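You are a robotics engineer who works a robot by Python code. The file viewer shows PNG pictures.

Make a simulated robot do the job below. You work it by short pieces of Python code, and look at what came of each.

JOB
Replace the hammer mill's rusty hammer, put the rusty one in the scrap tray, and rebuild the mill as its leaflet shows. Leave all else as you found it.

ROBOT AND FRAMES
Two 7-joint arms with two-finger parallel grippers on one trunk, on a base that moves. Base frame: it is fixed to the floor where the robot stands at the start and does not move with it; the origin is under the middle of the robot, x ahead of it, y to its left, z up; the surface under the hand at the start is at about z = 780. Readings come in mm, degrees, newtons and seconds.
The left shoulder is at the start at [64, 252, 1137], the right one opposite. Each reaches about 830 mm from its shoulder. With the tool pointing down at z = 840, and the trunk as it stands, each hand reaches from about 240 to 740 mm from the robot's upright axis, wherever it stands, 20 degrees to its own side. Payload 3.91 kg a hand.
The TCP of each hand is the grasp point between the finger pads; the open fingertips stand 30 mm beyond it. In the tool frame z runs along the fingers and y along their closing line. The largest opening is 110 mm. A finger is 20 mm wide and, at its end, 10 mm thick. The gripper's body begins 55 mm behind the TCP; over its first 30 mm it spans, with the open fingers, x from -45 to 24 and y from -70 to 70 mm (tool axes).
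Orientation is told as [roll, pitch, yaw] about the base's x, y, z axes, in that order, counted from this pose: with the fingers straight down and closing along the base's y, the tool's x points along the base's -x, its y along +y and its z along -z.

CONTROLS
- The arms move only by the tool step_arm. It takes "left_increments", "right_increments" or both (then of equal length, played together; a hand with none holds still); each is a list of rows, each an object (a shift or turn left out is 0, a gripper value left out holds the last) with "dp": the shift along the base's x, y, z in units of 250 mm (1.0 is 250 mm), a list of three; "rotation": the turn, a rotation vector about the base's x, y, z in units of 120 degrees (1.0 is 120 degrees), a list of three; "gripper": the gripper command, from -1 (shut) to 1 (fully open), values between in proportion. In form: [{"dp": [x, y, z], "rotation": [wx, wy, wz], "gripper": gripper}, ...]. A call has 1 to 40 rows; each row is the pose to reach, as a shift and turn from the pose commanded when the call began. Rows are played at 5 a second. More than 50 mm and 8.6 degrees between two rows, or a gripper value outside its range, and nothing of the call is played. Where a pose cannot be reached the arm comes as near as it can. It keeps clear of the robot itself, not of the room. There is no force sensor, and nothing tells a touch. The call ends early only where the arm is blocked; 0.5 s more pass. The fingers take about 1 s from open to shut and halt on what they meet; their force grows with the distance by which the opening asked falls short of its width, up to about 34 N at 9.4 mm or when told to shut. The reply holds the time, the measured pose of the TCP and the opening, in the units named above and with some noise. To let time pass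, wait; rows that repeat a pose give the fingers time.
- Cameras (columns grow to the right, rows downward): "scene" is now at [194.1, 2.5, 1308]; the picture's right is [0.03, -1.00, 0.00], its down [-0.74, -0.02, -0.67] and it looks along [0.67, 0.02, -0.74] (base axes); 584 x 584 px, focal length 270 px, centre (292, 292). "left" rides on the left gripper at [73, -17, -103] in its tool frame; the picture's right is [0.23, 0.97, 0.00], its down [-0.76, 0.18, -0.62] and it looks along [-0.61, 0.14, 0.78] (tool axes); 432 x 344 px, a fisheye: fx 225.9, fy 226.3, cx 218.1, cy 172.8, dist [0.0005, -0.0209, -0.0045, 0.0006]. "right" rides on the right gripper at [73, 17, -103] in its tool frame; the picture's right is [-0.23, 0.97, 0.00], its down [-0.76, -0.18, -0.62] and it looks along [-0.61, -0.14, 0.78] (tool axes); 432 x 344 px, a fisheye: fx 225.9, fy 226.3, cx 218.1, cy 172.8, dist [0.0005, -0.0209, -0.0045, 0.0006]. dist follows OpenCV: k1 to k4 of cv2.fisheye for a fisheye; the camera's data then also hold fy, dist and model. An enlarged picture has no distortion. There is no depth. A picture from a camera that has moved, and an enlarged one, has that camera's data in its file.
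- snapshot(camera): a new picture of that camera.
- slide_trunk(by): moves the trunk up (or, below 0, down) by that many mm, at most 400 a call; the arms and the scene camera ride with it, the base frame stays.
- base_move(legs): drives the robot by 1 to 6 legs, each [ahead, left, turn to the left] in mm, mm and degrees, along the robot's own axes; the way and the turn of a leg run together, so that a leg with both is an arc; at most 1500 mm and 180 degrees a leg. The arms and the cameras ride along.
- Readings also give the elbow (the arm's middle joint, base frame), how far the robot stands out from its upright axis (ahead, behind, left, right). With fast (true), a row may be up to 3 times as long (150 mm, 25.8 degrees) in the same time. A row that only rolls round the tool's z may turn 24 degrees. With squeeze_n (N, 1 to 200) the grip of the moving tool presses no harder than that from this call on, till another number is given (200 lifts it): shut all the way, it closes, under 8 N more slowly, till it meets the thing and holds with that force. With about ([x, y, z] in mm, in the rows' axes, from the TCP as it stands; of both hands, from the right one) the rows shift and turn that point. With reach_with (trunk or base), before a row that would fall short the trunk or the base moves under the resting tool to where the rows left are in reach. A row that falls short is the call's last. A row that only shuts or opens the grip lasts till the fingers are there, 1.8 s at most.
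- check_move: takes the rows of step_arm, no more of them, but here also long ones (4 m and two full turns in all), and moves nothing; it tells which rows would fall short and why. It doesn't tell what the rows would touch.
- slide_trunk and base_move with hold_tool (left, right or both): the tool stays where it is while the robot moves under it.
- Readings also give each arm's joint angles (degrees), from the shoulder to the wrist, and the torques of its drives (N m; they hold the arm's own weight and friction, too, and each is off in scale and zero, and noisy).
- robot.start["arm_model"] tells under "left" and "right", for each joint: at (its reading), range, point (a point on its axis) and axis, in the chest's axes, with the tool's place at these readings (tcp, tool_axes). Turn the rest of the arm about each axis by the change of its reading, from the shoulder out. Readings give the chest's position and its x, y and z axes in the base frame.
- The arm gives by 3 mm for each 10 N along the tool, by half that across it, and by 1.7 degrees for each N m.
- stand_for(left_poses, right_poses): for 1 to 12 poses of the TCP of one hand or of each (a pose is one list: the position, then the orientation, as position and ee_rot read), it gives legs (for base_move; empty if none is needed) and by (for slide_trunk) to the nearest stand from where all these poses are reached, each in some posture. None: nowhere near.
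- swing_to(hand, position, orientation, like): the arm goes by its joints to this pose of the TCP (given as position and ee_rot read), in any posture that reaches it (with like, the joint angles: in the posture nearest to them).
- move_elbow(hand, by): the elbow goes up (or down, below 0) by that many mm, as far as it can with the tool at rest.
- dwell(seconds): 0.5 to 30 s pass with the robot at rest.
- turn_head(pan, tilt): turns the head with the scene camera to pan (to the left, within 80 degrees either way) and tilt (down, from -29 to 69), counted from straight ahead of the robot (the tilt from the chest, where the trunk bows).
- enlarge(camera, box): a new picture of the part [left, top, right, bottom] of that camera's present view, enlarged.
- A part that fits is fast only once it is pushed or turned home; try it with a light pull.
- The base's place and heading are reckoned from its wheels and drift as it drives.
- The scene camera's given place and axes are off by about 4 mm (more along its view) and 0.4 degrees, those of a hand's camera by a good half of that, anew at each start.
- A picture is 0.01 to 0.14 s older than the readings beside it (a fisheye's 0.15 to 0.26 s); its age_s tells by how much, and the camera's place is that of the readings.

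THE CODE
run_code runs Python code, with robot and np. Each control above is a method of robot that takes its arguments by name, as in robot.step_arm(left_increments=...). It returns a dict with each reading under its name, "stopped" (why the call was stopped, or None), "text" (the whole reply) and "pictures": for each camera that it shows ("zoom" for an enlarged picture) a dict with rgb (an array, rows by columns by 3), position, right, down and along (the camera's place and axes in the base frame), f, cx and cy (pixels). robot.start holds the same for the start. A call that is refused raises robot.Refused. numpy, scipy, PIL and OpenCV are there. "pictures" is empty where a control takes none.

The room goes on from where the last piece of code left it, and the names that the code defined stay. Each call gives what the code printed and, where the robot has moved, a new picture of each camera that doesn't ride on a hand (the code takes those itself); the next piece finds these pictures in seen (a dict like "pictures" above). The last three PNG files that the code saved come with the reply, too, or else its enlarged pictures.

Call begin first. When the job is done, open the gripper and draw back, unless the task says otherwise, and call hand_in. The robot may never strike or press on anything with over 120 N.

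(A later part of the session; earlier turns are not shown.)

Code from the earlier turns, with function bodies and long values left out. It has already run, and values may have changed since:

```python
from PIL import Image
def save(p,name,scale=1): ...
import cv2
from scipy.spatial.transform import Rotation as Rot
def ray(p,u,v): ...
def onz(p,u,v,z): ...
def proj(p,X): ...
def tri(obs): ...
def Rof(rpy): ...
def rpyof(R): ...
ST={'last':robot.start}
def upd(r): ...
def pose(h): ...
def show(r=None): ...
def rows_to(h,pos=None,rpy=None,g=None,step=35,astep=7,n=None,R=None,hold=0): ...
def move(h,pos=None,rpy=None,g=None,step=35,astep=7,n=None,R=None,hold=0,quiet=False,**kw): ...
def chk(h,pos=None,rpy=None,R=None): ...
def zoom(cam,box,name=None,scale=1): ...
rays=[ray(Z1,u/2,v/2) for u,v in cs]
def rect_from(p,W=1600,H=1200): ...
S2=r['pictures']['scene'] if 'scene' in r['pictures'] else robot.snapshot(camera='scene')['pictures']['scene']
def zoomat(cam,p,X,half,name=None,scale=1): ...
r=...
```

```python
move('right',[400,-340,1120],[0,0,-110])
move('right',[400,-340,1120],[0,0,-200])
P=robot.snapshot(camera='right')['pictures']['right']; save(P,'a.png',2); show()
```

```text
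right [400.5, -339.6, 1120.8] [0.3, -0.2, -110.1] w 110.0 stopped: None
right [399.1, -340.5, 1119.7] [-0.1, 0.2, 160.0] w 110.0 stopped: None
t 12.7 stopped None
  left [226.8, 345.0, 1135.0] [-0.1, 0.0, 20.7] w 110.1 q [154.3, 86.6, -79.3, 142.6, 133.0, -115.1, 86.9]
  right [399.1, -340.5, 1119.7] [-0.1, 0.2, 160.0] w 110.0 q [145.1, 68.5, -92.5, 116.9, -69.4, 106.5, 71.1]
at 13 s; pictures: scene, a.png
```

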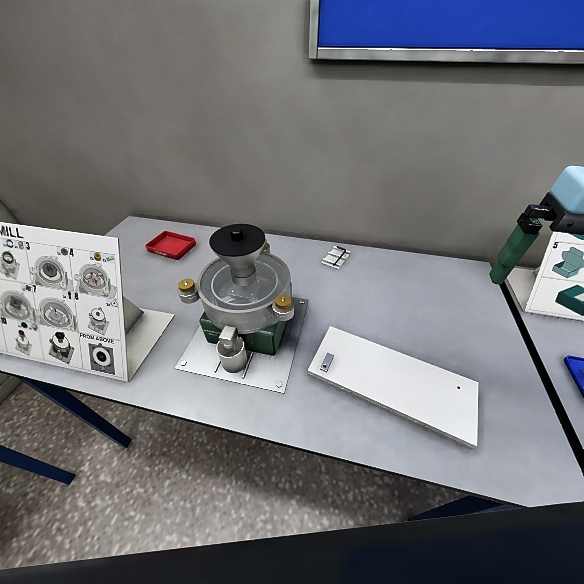

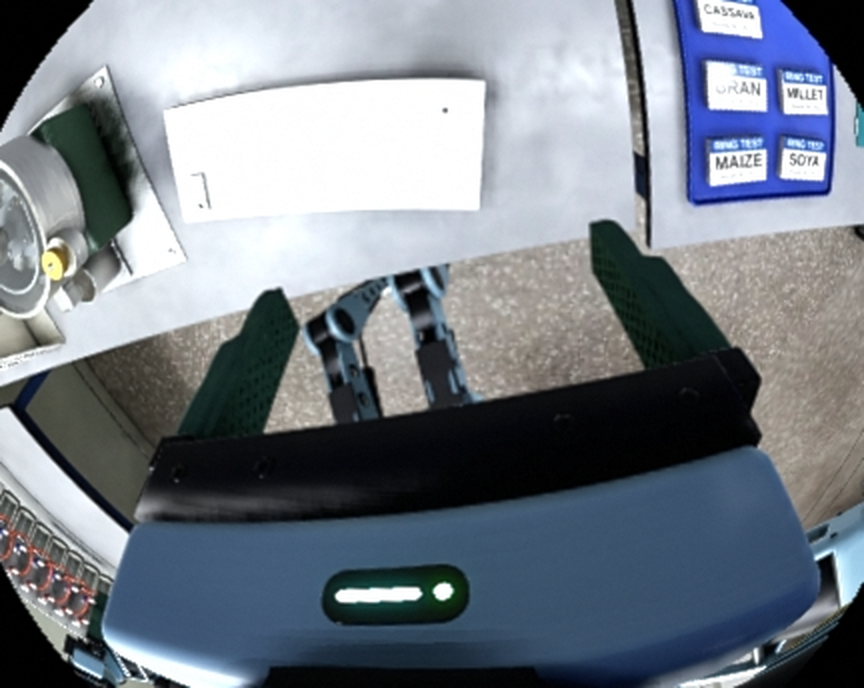

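```python
p,R=pose('right')
# tilt so that fingers point toward the robot
for ang in (15,25,35):
    ax=np.array([0.65,0.76,0]); Rn=Rot.from_rotvec(ax*ang,degrees=True).as_matrix()@R
    print(ang,Rn[:,2]); chk('right',[420,-400,1050],R=Rn)
```

```text
15 [-0.2  0.2 -1. ]
every row is in reach
25 [-0.3  0.3 -0.9]
every row is in reach
35 [-0.4  0.4 -0.8]
every row is in reach
at 13 s; pictures: scene
```

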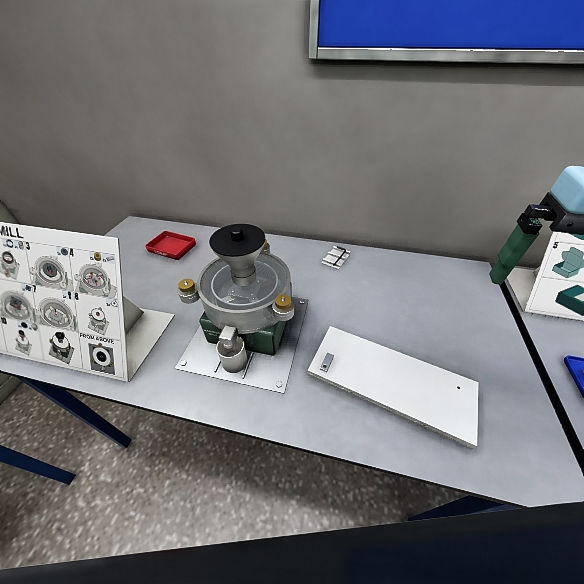

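```python
move('right',[330,-400,1000],R=Rn)
P=robot.snapshot(camera='right')['pictures']['right']; 
def overlay(p,pts,name,scale=2,col=(255,0,0)):
    im=cv2.resize(np.asarray(p['rgb']).astype(np.uint8),None,fx=scale,fy=scale,interpolation=cv2.INTER_CUBIC).copy()
    for X in pts:
        u,v=(proj(p,X)+0.5)*scale-0.5
        if abs(u)<1e4 and abs(v)<1e4: cv2.circle(im,(int(round(u)),int(round(v))),2,col,-1)
    Image.fromarray(im).save(name)
overlay(P,[[x,0,z] for x in(0,100,200) for z in (0,200,400,600,780)],'a.png',3); show()
```

```text
right [330.7, -400.7, 999.2] [-14.1, -32.3, 164.2] w 110.0 stopped: None
t 14.3 stopped None
  left [226.8, 344.9, 1135.0] [-0.2, 0.0, 20.7] w 110.1 q [154.3, 86.7, -79.3, 142.6, 133.0, -115.1, 86.9]
  right [330.7, -400.7, 999.2] [-14.1, -32.3, 164.2] w 110.0 q [127.4, 84.6, -99.2, 110.8, -55.5, 103.9, 50.5]
at 14 s; pictures: scene, a.png
```

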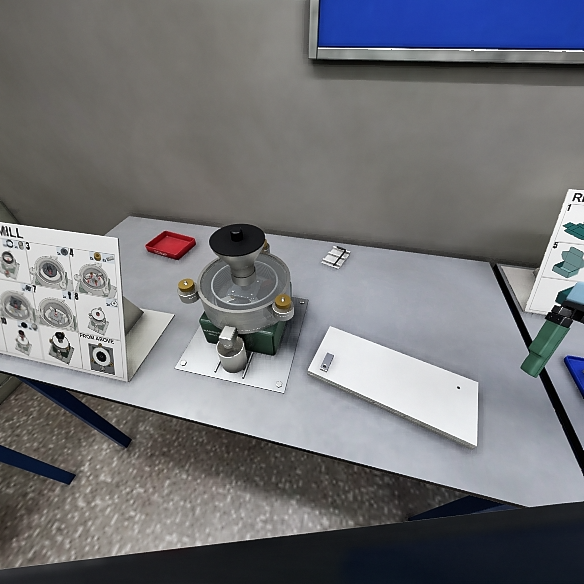

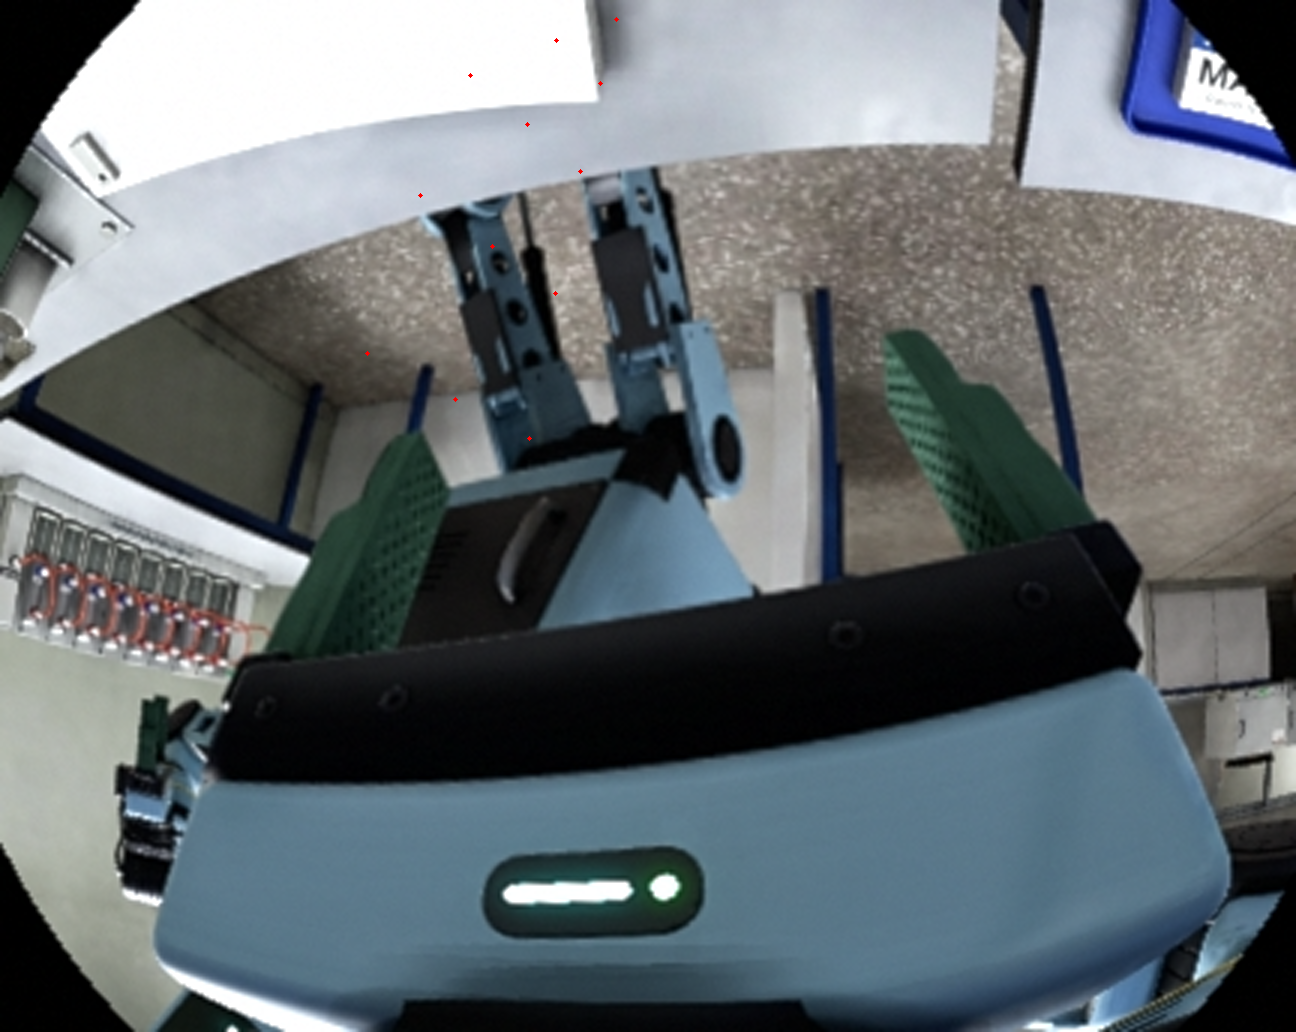

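```python
from scipy.optimize import least_squares
BR=rays[2][0]+rays[2][1]*(782-rays[2][0][2])/rays[2][1][2]; BL=rays[3][0]+rays[3][1]*(782-rays[3][0][2])/rays[3][1][2]
e=(BL-BR)/np.linalg.norm(BL-BR)
def topc(rr,B): o,d=rr; return o+d*((B-o)@e)/(d@e)
print(BR,BL,np.linalg.norm(BL-BR),topc(rays[1],BR),topc(rays[0],BL))
move('right',[380,-330,1130],[0,0,-200]); move('right',[380,-330,1130],[0,0,-100]); show()
```

```text
[494.1 318.2 782. ] [614.2 715.1 782. ] 414.64965597357127 [ 636.3  275.1 1040.6] [ 756.1  672.1 1043.9]
right [380.0, -330.3, 1130.0] [0.2, -0.2, 159.9] w 110.0 stopped: None
right [380.5, -328.9, 1129.4] [-0.1, 0.0, -99.9] w 110.0 stopped: None
t 19.3 stopped None
  left [225.1, 344.5, 1134.8] [-0.1, 0.0, 20.7] w 110.1 q [153.6, 87.0, -79.8, 143.0, 132.2, -114.7, 86.6]
  right [380.5, -328.9, 1129.4] [-0.1, 0.0, -99.9] w 110.0 q [137.2, 68.4, -81.1, 120.0, -67.8, 110.3, -23.9]
at 19 s; pictures: scene
```

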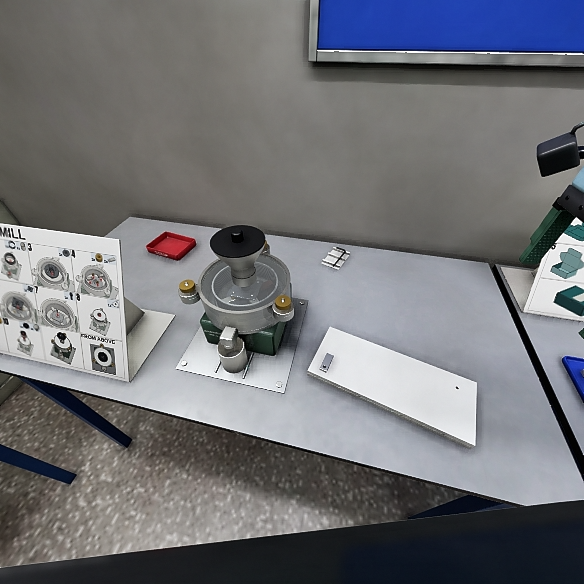

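```python
r=upd(robot.base_move(legs=[[0,0,-18.2],[0,240,0],[150,0,0]])); print(r['text'])
r=upd(robot.turn_head(pan=0,tilt=55))
```

```text
clock: 24.6
left_position: [542.1, 440.6, 1134.9]
left_ee_rot: [-0.1, -0.1, 2.5]
left_width: 110.1
left_joint angles: [153.6, 87.0, -79.8, 143.0, 132.2, -114.7, 86.6]
left_joint torques: [4.86, -7.34, 3.88, -4.5, 0.01, 0.09, 0.14]
left_elbow: [491.1, 708.1, 1178.4]
right_position: [476.9, -248.2, 1130.6]
right_ee_rot: [0.0, 0.0, -117.9]
right_width: 110.0
right_joint angles: [137.2, 68.4, -81.0, 120.0, -67.8, 110.3, -23.9]
right_joint torques: [9.08, -4.39, 6.34, -3.64, -0.26, -0.25, 0.01]
right_elbow: [236.7, -399.0, 1203.1]
trunk travel left (down, up): [-408.0, 106.0]
robot x, y, heading: [218.4, 180.7, -18.2]
stands out: [451.0, 288.0, 650.0, 621.0]
chest position: [259.5, 169.0, 1155.1]
chest axes: [[0.8543, -0.28, -0.4379], [0.3115, 0.9502, 0.0], [0.4161, -0.1364, 0.899]]
head pan, tilt: [-5.0, 45.0]
at 26 s; pictures: scene
```

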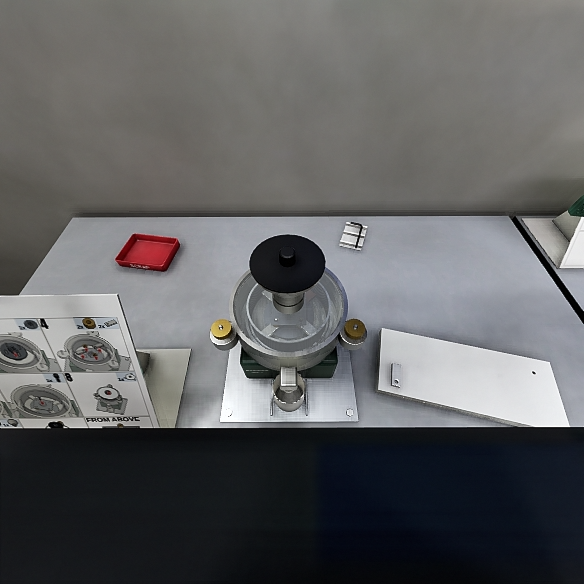

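```python
W={'t':np.array([218.4,180.7,0.]),'h':-18.2}
def Rw(): return Rot.from_euler('z',W['h'],degrees=True).as_matrix()
def toW(X): return Rw().T@(np.array(X,float)-W['t'])
def toB(X): return Rw()@np.array(X,float)+W['t']
def picW(p):
    q=dict(p); q['position']=toW(p['position'])
    for k in('right','down','along'): q[k]=Rw().T@np.array(p[k],float)
    q['rgb']=np.asarray(p['rgb']).astype(np.uint8)
    q['state']={h:pose(h) for h in('left','right')}
    q['chest']=(toW(ST['last']['chest position']),np.array(ST['last']['chest axes']))
    q['head']=ST['last']['head pan, tilt']
    return q
def pose(h):
    r=ST['last']; return toW(r[h+'_position']),Rw().T@Rof(r[h+'_ee_rot'])
def rows_to(h,pos=None,rpy=None,g=None,step=35,astep=7,n=None,R=None,hold=0):
    p0,Ra=pose(h)
    d=np.zeros(3) if pos is None else np.array(pos,float)-p0
    if rpy is not None: R=Rof(rpy)
    rv=np.zeros(3) if R is None else Rot.from_matrix(R@Ra.T).as_rotvec(degrees=True)
    if n is None: n=max(1,int(np.ceil(np.linalg.norm(d)/step)),int(np.ceil(np.linalg.norm(rv)/astep)))
    d=Rw()@d; rv=Rw()@rv
    rows=[]
    for i in list(range(1,n+1))+[n]*hold:
        row={'dp':list(map(float,d*i/n/250)),'rotation':list(map(float,rv*i/n/120))}
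        if g is not None: row['gripper']=float(g)
        rows.append(row)
    return rows
def st(h):
    p,R=pose(h); r=ST['last']
    return f"{h} {np.round(p,1)} {np.round(rpyof(R),1)} w {r[h+'_width']}"
def show():
    r=ST['last']; print('t',r['clock'],'chest',toW(r['chest position']))
    for h in('left','right'): print(' ',st(h),'q',r[h+'_joint angles'],'elb',toW(r[h+'_elbow']))
def move(h,pos=None,rpy=None,g=None,step=35,astep=7,n=None,R=None,hold=0,quiet=False,**kw):
    rows=rows_to(h,pos,rpy,g,step,astep,n,R,hold)
    r=upd(robot.step_arm(**{h+'_increments':rows},**kw))
    short=[l for l in r['text'].split('\n') if 'reach' in l or 'block' in l]
    if r['stopped'] or short or not quiet: print(st(h),'stopped:',r['stopped'],short)
    return r
def snap(cam,name=None,scale=1):
    p=picW(robot.snapshot(camera=cam)['pictures'][cam]); p['cam']=cam
    if name: save(p,name,scale)
    return p
def zoom(cam,box,name=None,scale=1):
    p=picW(robot.enlarge(camera=cam,box=[int(round(b)) for b in box])['pictures']['zoom']); p['cam']=cam
    if name: save(p,name,scale)
    return p
def zat(cam,X,half,name=None,scale=1):
    p=snap(cam); u,v=proj(p,X); H,Wd=p['rgb'].shape[:2]
    u=np.clip(u,half,Wd-half); v=np.clip(v,half,H-half)
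    return zoom(cam,[u-half,v-half,u+half,v+half],name,scale)
for t in (55,45,35,25):
    upd(robot.turn_head(pan=0,tilt=t)); p=snap('scene'); print(t,p['position'],p['along'],np.degrees(np.arcsin(-p['along'][2])))
    if t==35: save(p,'a.png')
    if t==45: save(p,'b.png')
show()
```

```text
55 [ 183.     3.3 1307.4] [ 0.6  0.  -0.8] 55.00479068478938
45 [ 192.4    3.4 1320.9] [ 0.7  0.  -0.7] 45.064309409894854
35 [ 199.2    3.3 1335.9] [ 0.8 -0.  -0.6] 35.08562727686343
25 [ 203.4    3.3 1352. ] [ 0.9  0.  -0.4] 24.96724042924285
t 30.1 chest [  42.5    3.5 1154.9]
  left [ 226.6  347.5 1135.4] [-0.1 -0.1 20.7] w 110.1 q [153.6, 87.0, -79.8, 143.0, 132.2, -114.7, 86.6] elb [  97.4  585.6 1178.5]
  right [ 381.6 -326.1 1131.7] [  0.    0.  -99.7] w 110.0 q [137.2, 68.4, -81.0, 120.0, -67.8, 110.3, -23.9] elb [ 201.8 -551.8 1204.3]
at 30 s; pictures: scene, b.png, a.png
```

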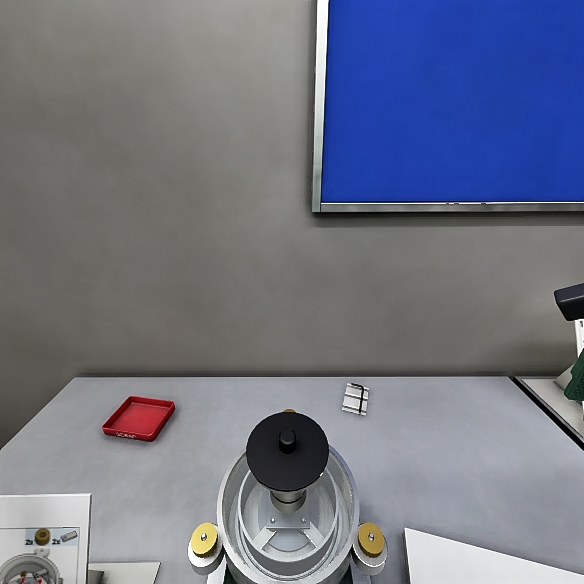

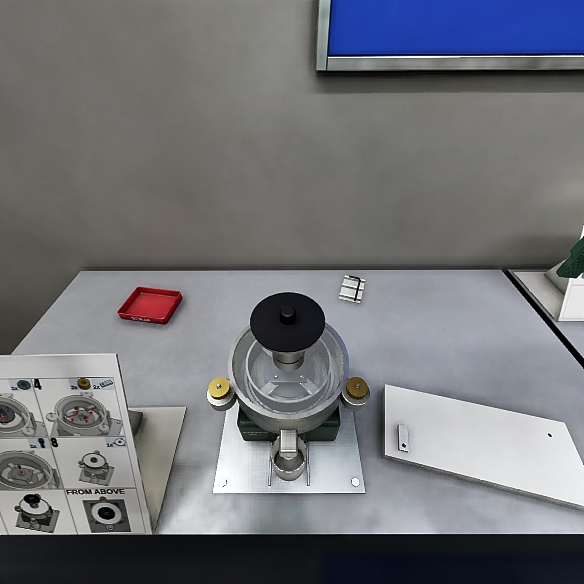

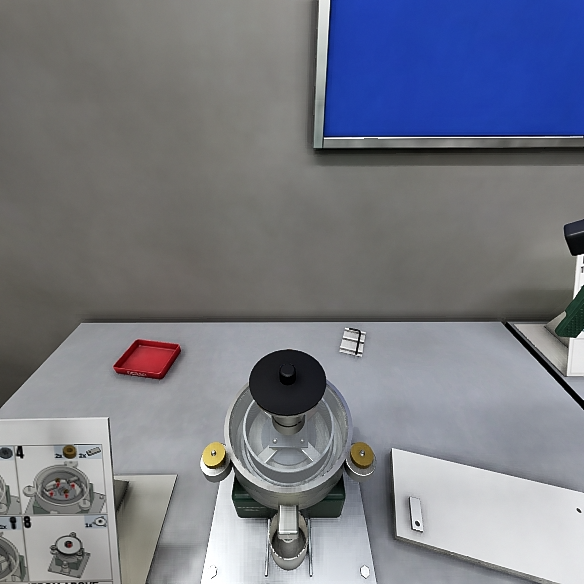

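```python
upd(robot.turn_head(pan=0,tilt=45)); SC=snap('scene')
REF={}
REF['mill']=zoom('scene',[195,285,385,500],'a.png',2)
REF['nuts']=zoom('scene',[200,290,376,430],'b.png',2)
REF['board']=zoom('scene',[370,340,584,520],'c.png',2)
print({k:v for k,v in REF['mill'].items() if k not in('rgb','state','chest')})
```

```text
{'position': array([ 192.4,    3.4, 1320.9]), 'right': array([ 0., -1.,  0.]), 'down': array([-0.7, -0. , -0.7]), 'along': array([ 0.7,  0. , -0.7]), 'f': 733.9, 'cx': 297.4, 'cy': 19.0, 'age_s': 0.039, 'head': [0.0, 45.0], 'cam': 'scene'}
at 31 s; pictures: scene, a.png, b.png, c.png
```

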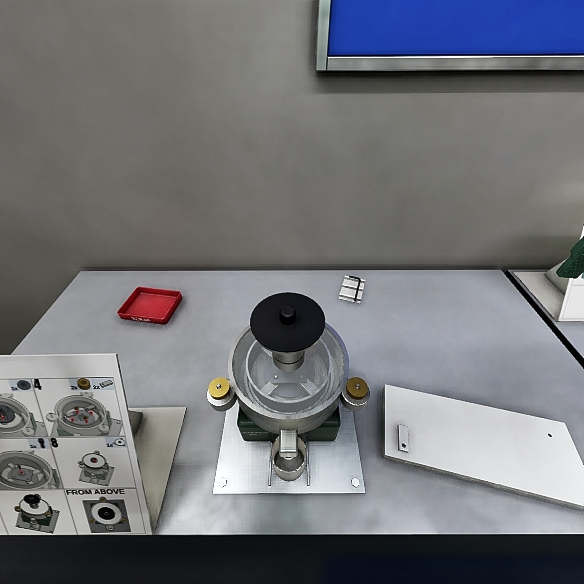

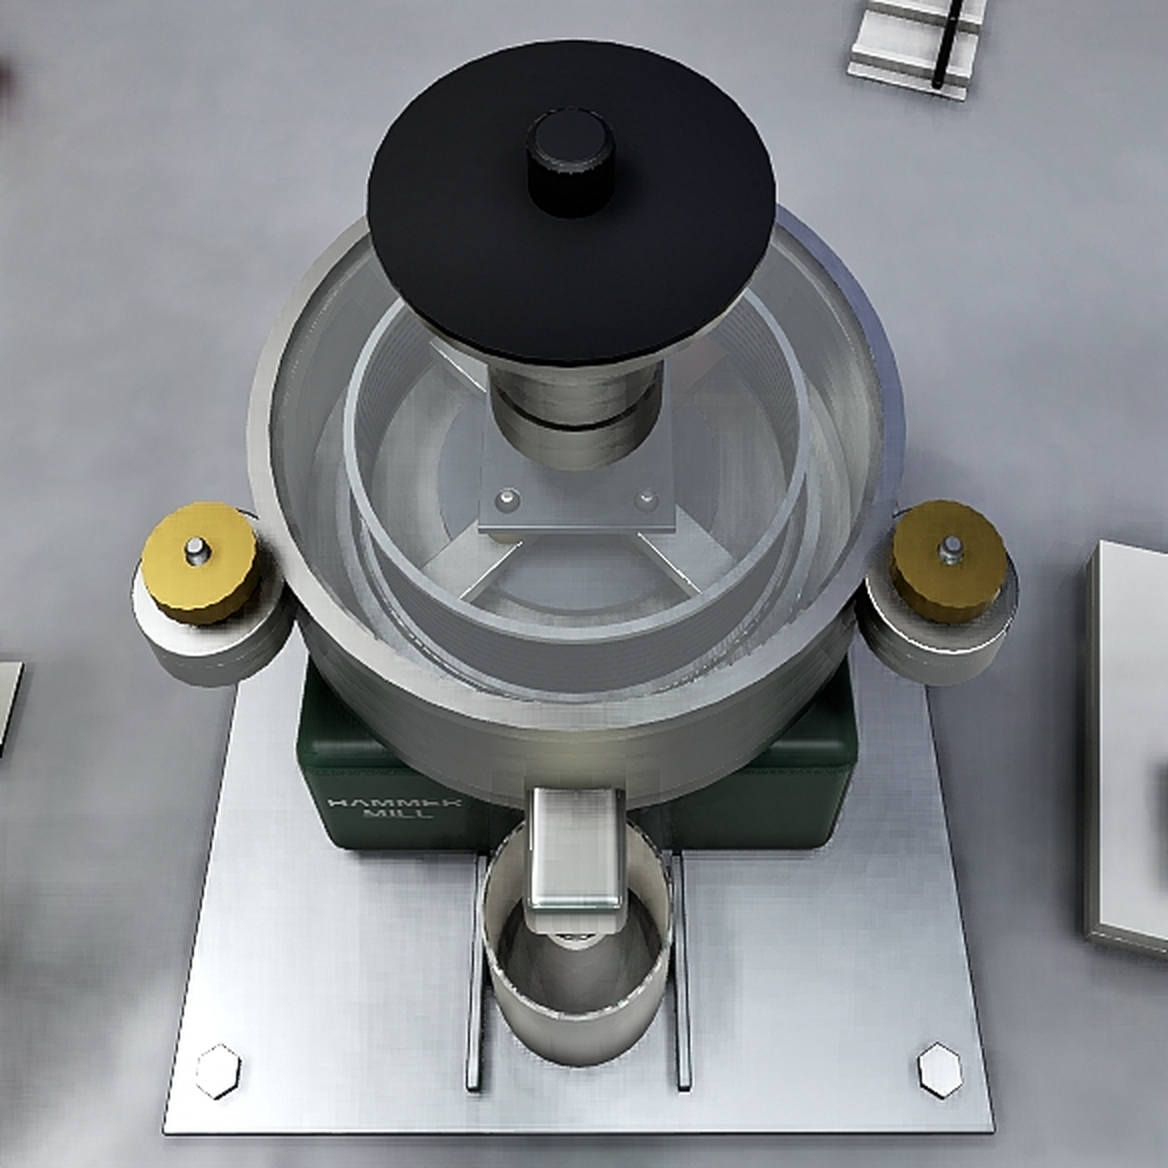

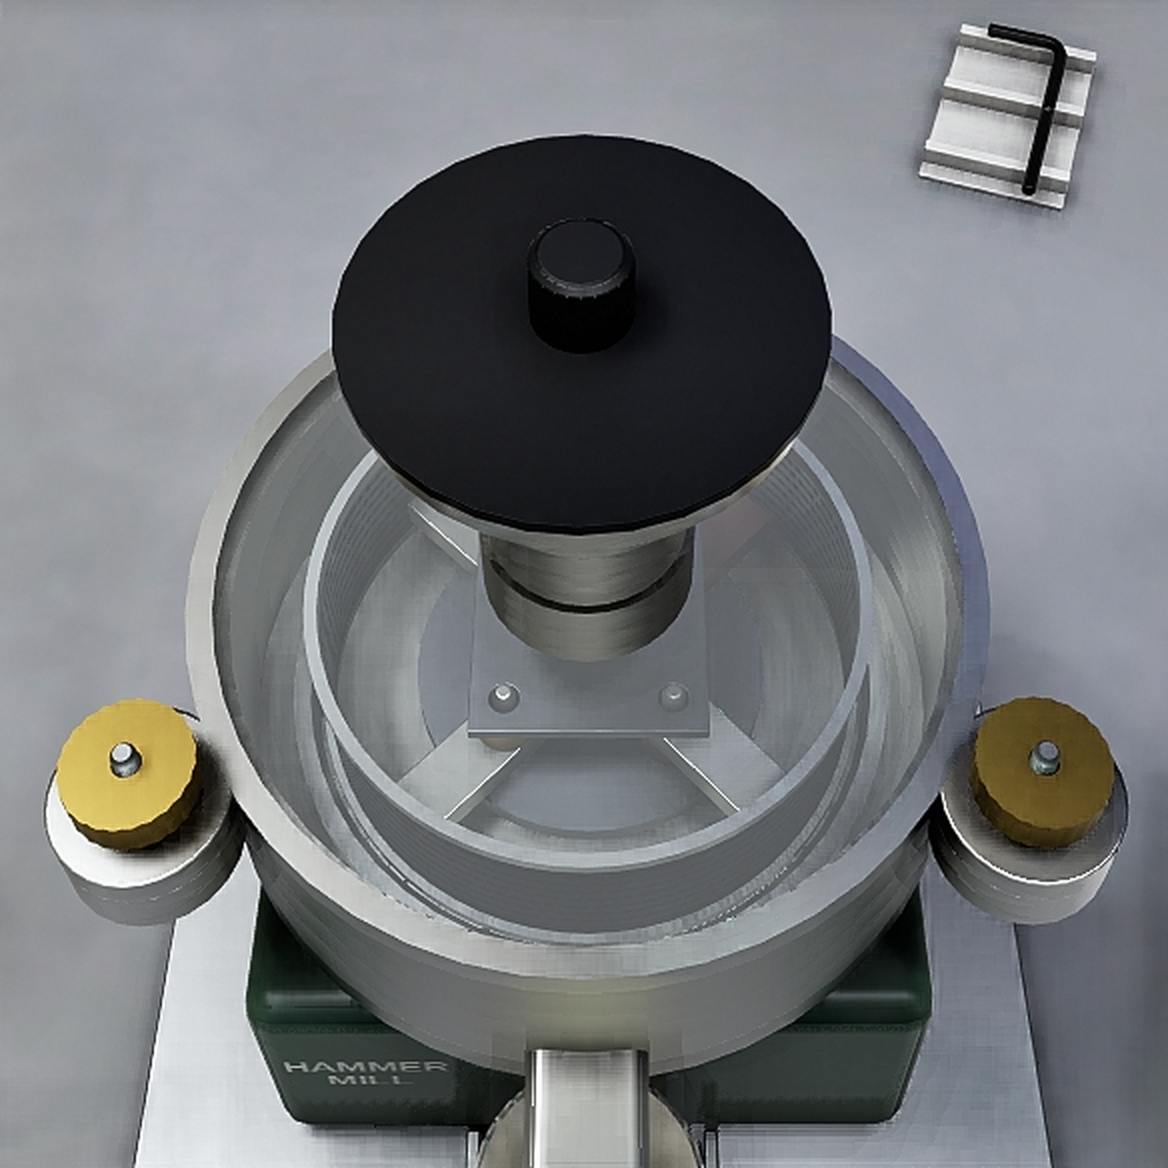

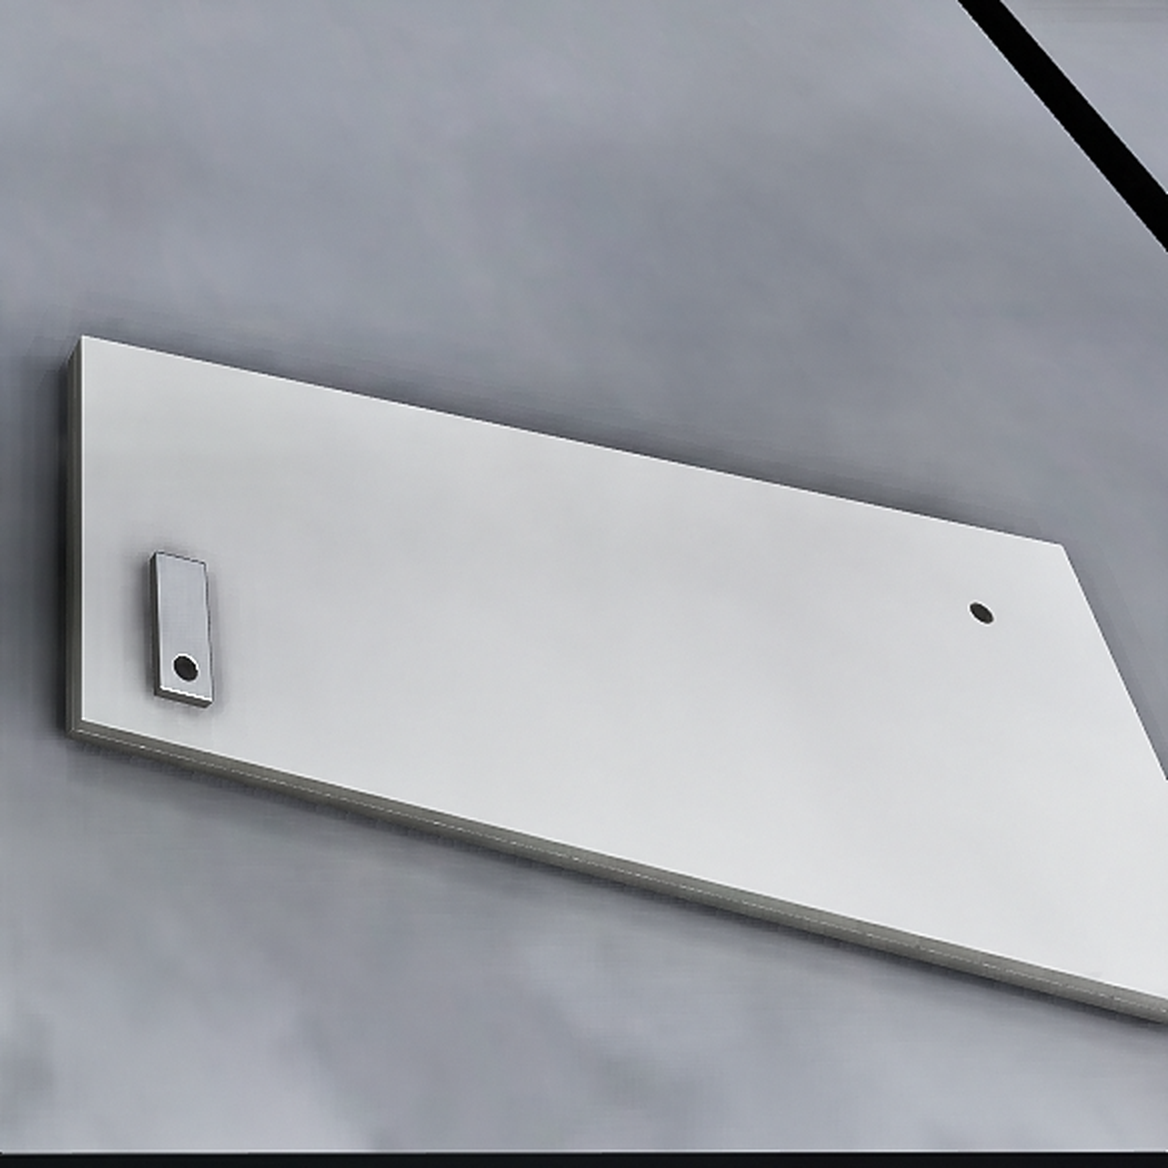

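```python
np.set_printoptions(precision=2,suppress=True)
B=REF['board']
for z in (795,800):
    print(z,[onz(B,u/2,v/2,z) for u,v in [(981,613),(82,336),(1062,546),(82,719),(185,668)]])
print([onz(B,u/2,v/2,780) for u,v in [(70,735),(68,365)]])
L=[]
for i in range(8):
    upd(robot.dwell(seconds=0.5)); p,R=pose('right'); s=snap('right'); s2=snap('scene'); L.append(np.r_[p,rpyof(R),s['position'],s['along']*57.3,s2['position'],s2['along']*57.3])
L=np.array(L); print(L.mean(0)); print(L.std(0))
```

```text
795 [array([ 353.36, -460.17,  795.  ]), array([ 449.46, -187.34,  795.  ]), array([ 374.38, -501.84,  795.  ]), array([ 322.53, -156.46,  795.  ]), array([ 337.01, -193.11,  795.  ])]
800 [array([ 351.83, -455.76,  800.  ]), array([ 447.01, -185.53,  800.  ]), array([ 372.65, -497.04,  800.  ]), array([ 321.29, -154.94,  800.  ]), array([ 335.63, -191.24,  800.  ])]
[array([ 321.7 , -156.05,  780.  ]), array([ 445.16, -184.62,  780.  ])]
[ 381.55 -326.14 1131.7     0.      0.    -99.7   410.39 -257.61 1235.
  -13.89  -32.87  -44.83  192.38    3.35 1320.9    40.49   -0.    -40.55]
[0. 0. 0. 0. 0. 0. 0. 0. 0. 0. 0. 0. 0. 0. 0. 0. 0. 0.]
at 35 s; pictures: scene
```

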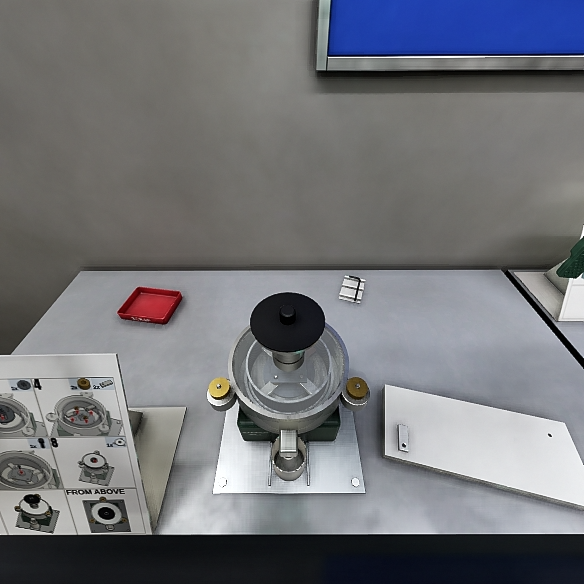

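```python
HOLE=np.array([353,-459,796.])
move('right',[353,-459,950],[0,0,-100])
move('right',[353,-459,880],[0,0,-100])
p=snap('right','a.png',2); z=zat('right',HOLE,36,'b.png'); print({k:v for k,v in z.items() if k not in('rgb','state','chest')}, z['rgb'].shape); print(proj(z,HOLE)); print(p['along']); show()
```

```text
right [ 352.2 -458.   949.8] [  0.    0.  -99.6] w 110.0 stopped: None []
right [ 352.9 -459.6  879.7] [   0.     0.  -100.3] w 110.0 stopped: None []
{'position': array([ 382.51, -392.78,  981.7 ]), 'right': array([ 0.92, -0.4 , -0.  ]), 'down': array([-0.31, -0.72,  0.62]), 'along': array([-0.25, -0.57, -0.78]), 'f': 1208.0, 'cx': 216.5, 'cy': 602.6, 'age_s': 0.191, 'head': [-0.1, 45.0], 'cam': 'right'} (432, 432, 3)
[213.32 226.56]
[-0.25 -0.57 -0.78]
t 38.1 chest [  42.45    3.43 1154.9 ]
  left [ 226.5  347.4 1135.5] [-0.1 -0.1 20.7] w 110.1 q [153.6, 87.0, -79.8, 143.0, 132.2, -114.7, 86.6] elb [  97.37  585.61 1178.5 ]
  right [ 352.9 -459.6  879.7] [   0.     0.  -100.3] w 110.0 q [107.4, 92.3, -95.8, 121.1, -97.2, 77.6, -50.1] elb [  79.73 -584.75 1140.2 ]
at 38 s; pictures: scene, a.png, b.png
```

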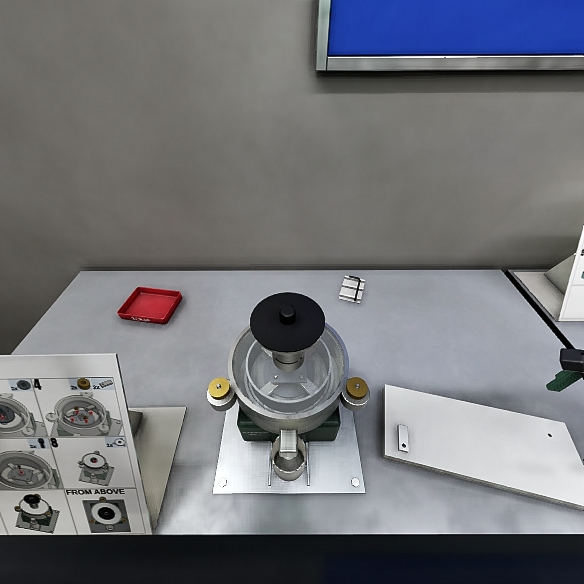

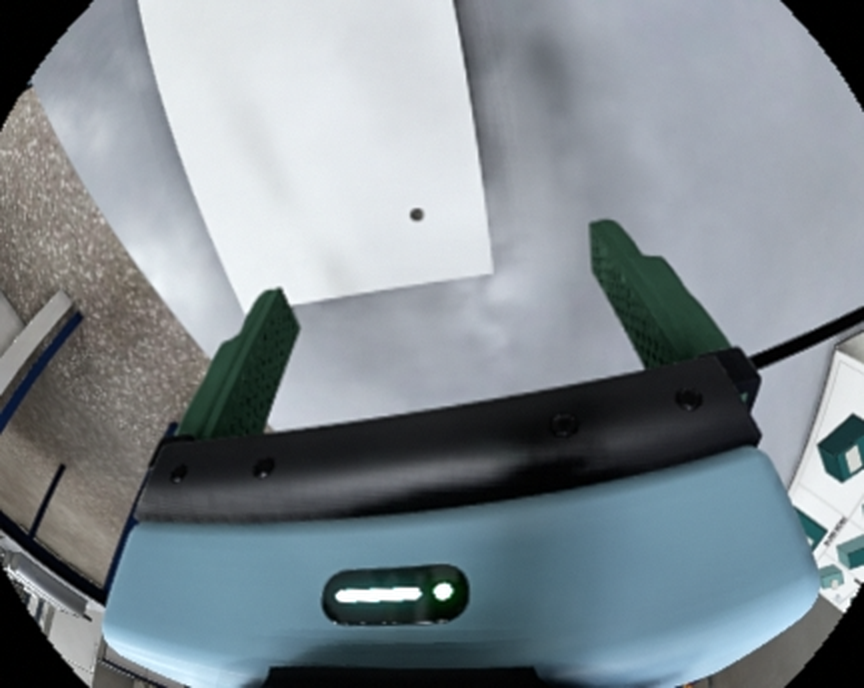

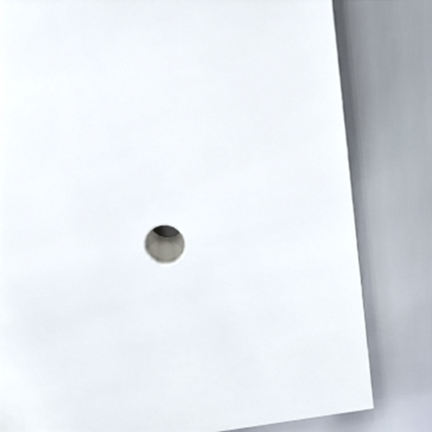

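```python
def darkblob(z,near,minA=80,maxA=9000):
    g=cv2.cvtColor(z['rgb'],cv2.COLOR_RGB2GRAY).astype(float)
    bg=cv2.medianBlur(g.astype(np.uint8),151).astype(float)
    m=(g<bg*0.80).astype(np.uint8)
    n,lab,stt,cen=cv2.connectedComponentsWithStats(m)
    best=None
    for i in range(1,n):
        if minA<stt[i,4]<maxA and 0.5<stt[i,2]/stt[i,3]<2:
            c,_=cv2.findContours((lab==i).astype(np.uint8),cv2.RETR_EXTERNAL,cv2.CHAIN_APPROX_NONE)
            e=cv2.fitEllipse(c[0]); d=np.hypot(e[0][0]-near[0],e[0][1]-near[1])
            if best is None or d<best[0]: best=(d,np.array(e[0]),e[1])
    return best
CAL=[]
def calshot(h,X,tag):
    z=zat(h,X,36); b=darkblob(z,proj(z,X))
    if b is None: print('none'); return
    CAL.append(dict(z=z,uv=b[1],tag=tag,h=h,q=ST['last'][h+'_joint angles']))
    p,R=pose(h); print(np.round(b[1],1),np.round(b[2],1),'cam in tool',R.T@(z['position']-p),R.T@z['along']*57.3)
calshot('right',HOLE,'hole')
HOLE=np.array([346,-459,796.])
for pos,rpy in [([346,-459,880],[0,0,-40]),([346,-459,880],[0,0,10]),([346,-459,845],[0,0,10]),([346,-459,845],[0,0,-60]),([346,-459,845],[0,0,-130]),([346,-459,845],[0,0,-200]),([346,-459,845],[0,0,-260]),([346,-459,930],[0,0,-260]),([346,-459,930],[0,0,-180]),([346,-459,930],[0,0,-100]),([376,-459,880],[0,0,-100]),([316,-459,880],[0,0,-100]),([346,-499,880],[0,0,-100]),([346,-439,880],[0,0,-100]),([346,-459,860],[15,0,-100]),([346,-459,860],[0,15,-100]),([346,-459,860],[-15,0,-100]),([346,-459,880],[0,0,-100])]:
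    move('right',pos,rpy); upd(robot.dwell(seconds=0.5)); calshot('right',HOLE,'hole')
```

```text
[164.2 243.5] [37.4 38.8] cam in tool [  71.01   17.2  -102.  ] [-34.81  -8.18  44.77]
right [ 346.6 -459.3  878.9] [  0.2  -0.1 -40. ] w 110.0 stopped: None []
[235.1 237. ] [37.3 38.7] cam in tool [  72.65   15.87 -103.67] [-34.81  -7.95  44.81]
right [ 344.8 -458.9  880.2] [-0.2 -0.1 10.2] w 110.0 stopped: None []
[237.3 260.2] [33.7 37.3] cam in tool [  71.99   15.63 -103.38] [-34.73  -8.08  44.85]
right [ 347.6 -458.8  847.2] [-0.2  0.  10.1] w 110.0 stopped: None []
[256.9 258.5] [26.6 44.2] cam in tool [  73.85   17.29 -102.09] [-34.72  -8.17  44.85]
right [ 344.7 -458.8  843.8] [  0.4   0.3 -60.2] w 110.0 stopped: None []
[225.  237.2] [43.5 48.1] cam in tool [  71.26   16.44 -103.69] [-34.77  -8.15  44.81]
right [ 346.1 -460.4  844.2] [   0.1   -0.1 -130.2] w 110.0 stopped: None []
[184.  230.8] [43.3 47.5] cam in tool [  73.64   16.83 -102.  ] [-34.76  -8.13  44.82]
right [ 346.2 -457.   846.1] [ -0.1  -0.1 159.9] w 110.0 stopped: None []
[184.6 271.6] [42.2 44.9] cam in tool [  74.27   18.91 -102.  ] [-34.77  -8.06  44.82]
right [ 345.5 -458.7  845.6] [-0.1 -0.1 99.8] w 110.0 stopped: None []
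[206.3 288.8] [40.  46.2] cam in tool [  74.4    16.58 -101.39] [-34.73  -8.22  44.83]
right [ 345.2 -460.9  929.4] [ -0.2   0.  100. ] w 110.0 stopped: None []
[210.  278.9] [29.6 30.3] cam in tool [  72.59   17.34 -102.79] [-34.78  -8.03  44.82]
right [ 347.5 -457.6  930.5] [   0.     0.3 -179.6] w 110.0 stopped: None []
[186.6 252.2] [29.7 30.6] cam in tool [  73.1    17.95 -103.57] [-34.69  -8.08  44.88]
right [ 345.6 -459.1  928.7] [   0.3    0.1 -100.1] w 110.0 stopped: None []
[206.9 232.5] [30.9 31.4] cam in tool [  71.85   16.86 -103.22] [-34.71  -8.18  44.85]
right [ 375.2 -459.4  880.8] [ -0.1   0.1 -99.7] w 110.0 stopped: None []
[209.5 242.8] [34.7 38.8] cam in tool [  72.13   16.12 -103.4 ] [-34.76  -8.19  44.82]
right [ 316.2 -458.4  880.8] [   0.1    0.2 -100.2] w 110.0 stopped: None []
[186.4 237.7] [35.8 39.3] cam in tool [  71.73   15.52 -102.15] [-34.82  -8.1   44.78]
right [ 345.2 -498.8  879.3] [  -0.1    0.3 -100.3] w 110.0 stopped: None []
[218.4 244. ] [36.6 40.6] cam in tool [  71.21   17.74 -103.85] [-34.82  -8.08  44.78]
right [ 345.9 -440.1  880.3] [  0.1  -0.5 -99.7] w 110.0 stopped: None []
[201.2 226.8] [35.1 38.6] cam in tool [  73.44   16.93 -102.59] [-34.71  -8.11  44.86]
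right [ 346.  -458.4  859.8] [ 15.2  -0.1 -99.7] w 110.0 stopped: None []
[226.2 232.5] [40.2 43.4] cam in tool [  72.63   17.22 -102.79] [-34.81  -8.18  44.78]
right [ 346.2 -458.7  860. ] [  -0.3   15.3 -100.5] w 110.0 stopped: None []
[192.5 216.6] [42.7 43.5] cam in tool [  72.76   15.94 -102.59] [-34.88  -8.04  44.74]
right [ 346.7 -459.1  860.5] [-15.1  -0.2 -99.9] w 110.0 stopped: None []
[180.9 234.9] [39.5 43.6] cam in tool [  71.97   17.09 -103.61] [-34.62  -8.14  44.93]
right [ 346.7 -459.2  878.4] [  0.    0.1 -99.6] w 110.0 stopped: None []
[211.  230.8] [38.1 39.7] cam in tool [  72.53   17.36 -103.87] [-34.75  -8.27  44.8 ]
at 76 s; pictures: scene, 158_zoom.png, 162_zoom.png, 166_zoom.png
```

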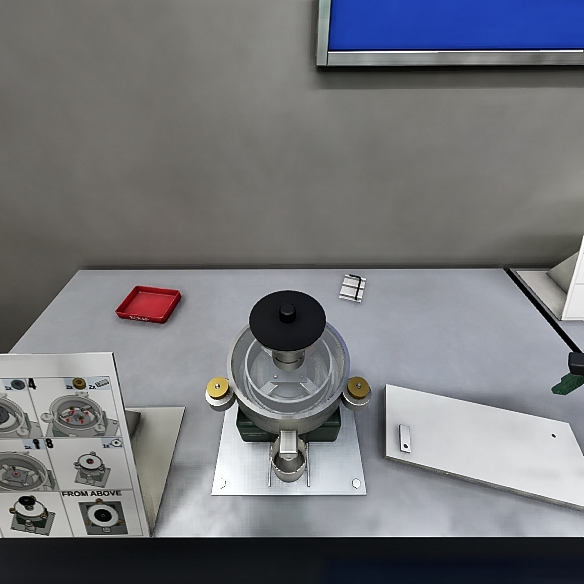

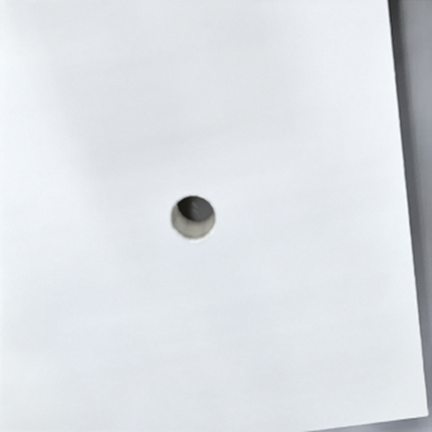

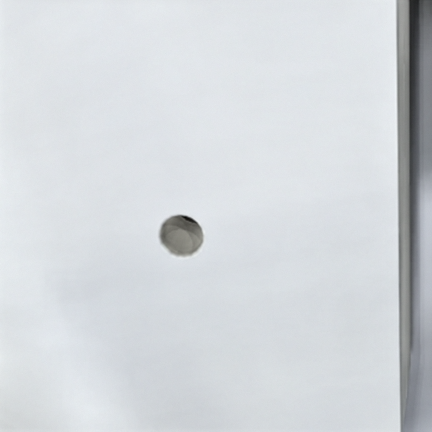

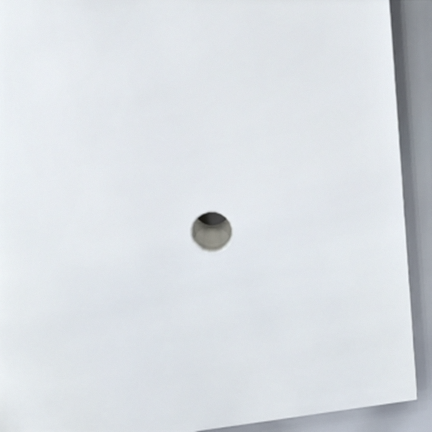

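```python
def camR(p): return np.c_[p['right'],p['down'],p['along']]
def corr(p,dt,dr):
    q=dict(p); Rc=camR(p); q['position']=p['position']+Rc@dt
    Rn=Rc@Rot.from_rotvec(dr,degrees=True).as_matrix(); q['right'],q['down'],q['along']=Rn.T
    return q
data=[c for i,c in enumerate(CAL) if i!=3]
def res(x,data,mode):
    out=[]
    for c in data:
        z=c['z']
        if mode=='tcp':
            p,R=z['state']['right']; z=dict(z); z['position']=p+R@T0; z['right'],z['down'],z['along']=(R@RC0).T
        q=corr(z,x[3:6],x[6:9]); d=np.linalg.norm(x[:3]-q['position'])
        out+=list((proj(q,x[:3])-c['uv'])*d/q['f'])
    return np.r_[out,x[3:6]/20,x[6:9]/3]
T0=np.mean([c['z']['state']['right'][1].T@(c['z']['position']-c['z']['state']['right'][0]) for c in CAL],0)
RC0=Rot.from_matrix([c['z']['state']['right'][1].T@camR(c['z']) for c in CAL]).mean().as_matrix()
print(T0,RC0)
for mode in('cam','tcp'):
    s=least_squares(res,np.r_[HOLE,np.zeros(6)],args=(data,mode)); print(mode,s.x,np.sqrt(np.mean(s.fun[:-6]**2))); print(s.fun[:-6].reshape(-1,2).T)
```

```text
[  72.58   16.89 -102.88] [[-0.23 -0.76 -0.61]
 [ 0.97 -0.18 -0.14]
 [ 0.   -0.62  0.78]]
cam [ 346.72 -454.48  803.46    0.74    0.9    -7.36    0.13   -0.     -0.01] 0.5100048121305462
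[[-0.54 -0.35  0.05 -0.16  0.04 -0.43  0.09 -0.48  0.33 -0.33  1.31  0.68
  -0.37  0.06 -0.23  0.84  0.12 -0.62]
 [ 0.43  0.28 -0.01 -0.59  0.56  0.14  0.22 -0.59  0.8  -0.12 -1.36 -0.16
  -0.19  0.67 -0.23 -0.4   0.16  0.43]]
tcp [ 346.65 -453.61  804.88   -0.03   -0.15   -3.5     0.07    0.      0.48] 0.5462071896689167
[[-0.34  0.11  0.36  0.33 -0.84  1.05 -0.25  0.56  0.47 -0.81 -0.49  0.19
  -0.08  0.02 -0.05  0.23  0.29 -0.71]
 [ 1.37  0.26  1.08  0.96 -0.44 -0.85 -0.34  0.16 -0.02 -0.54 -0.51 -0.08
  -0.05 -0.64 -0.29 -0.38 -0.01  0.32]]
at 76 s; pictures: none, as the robot has not moved
```

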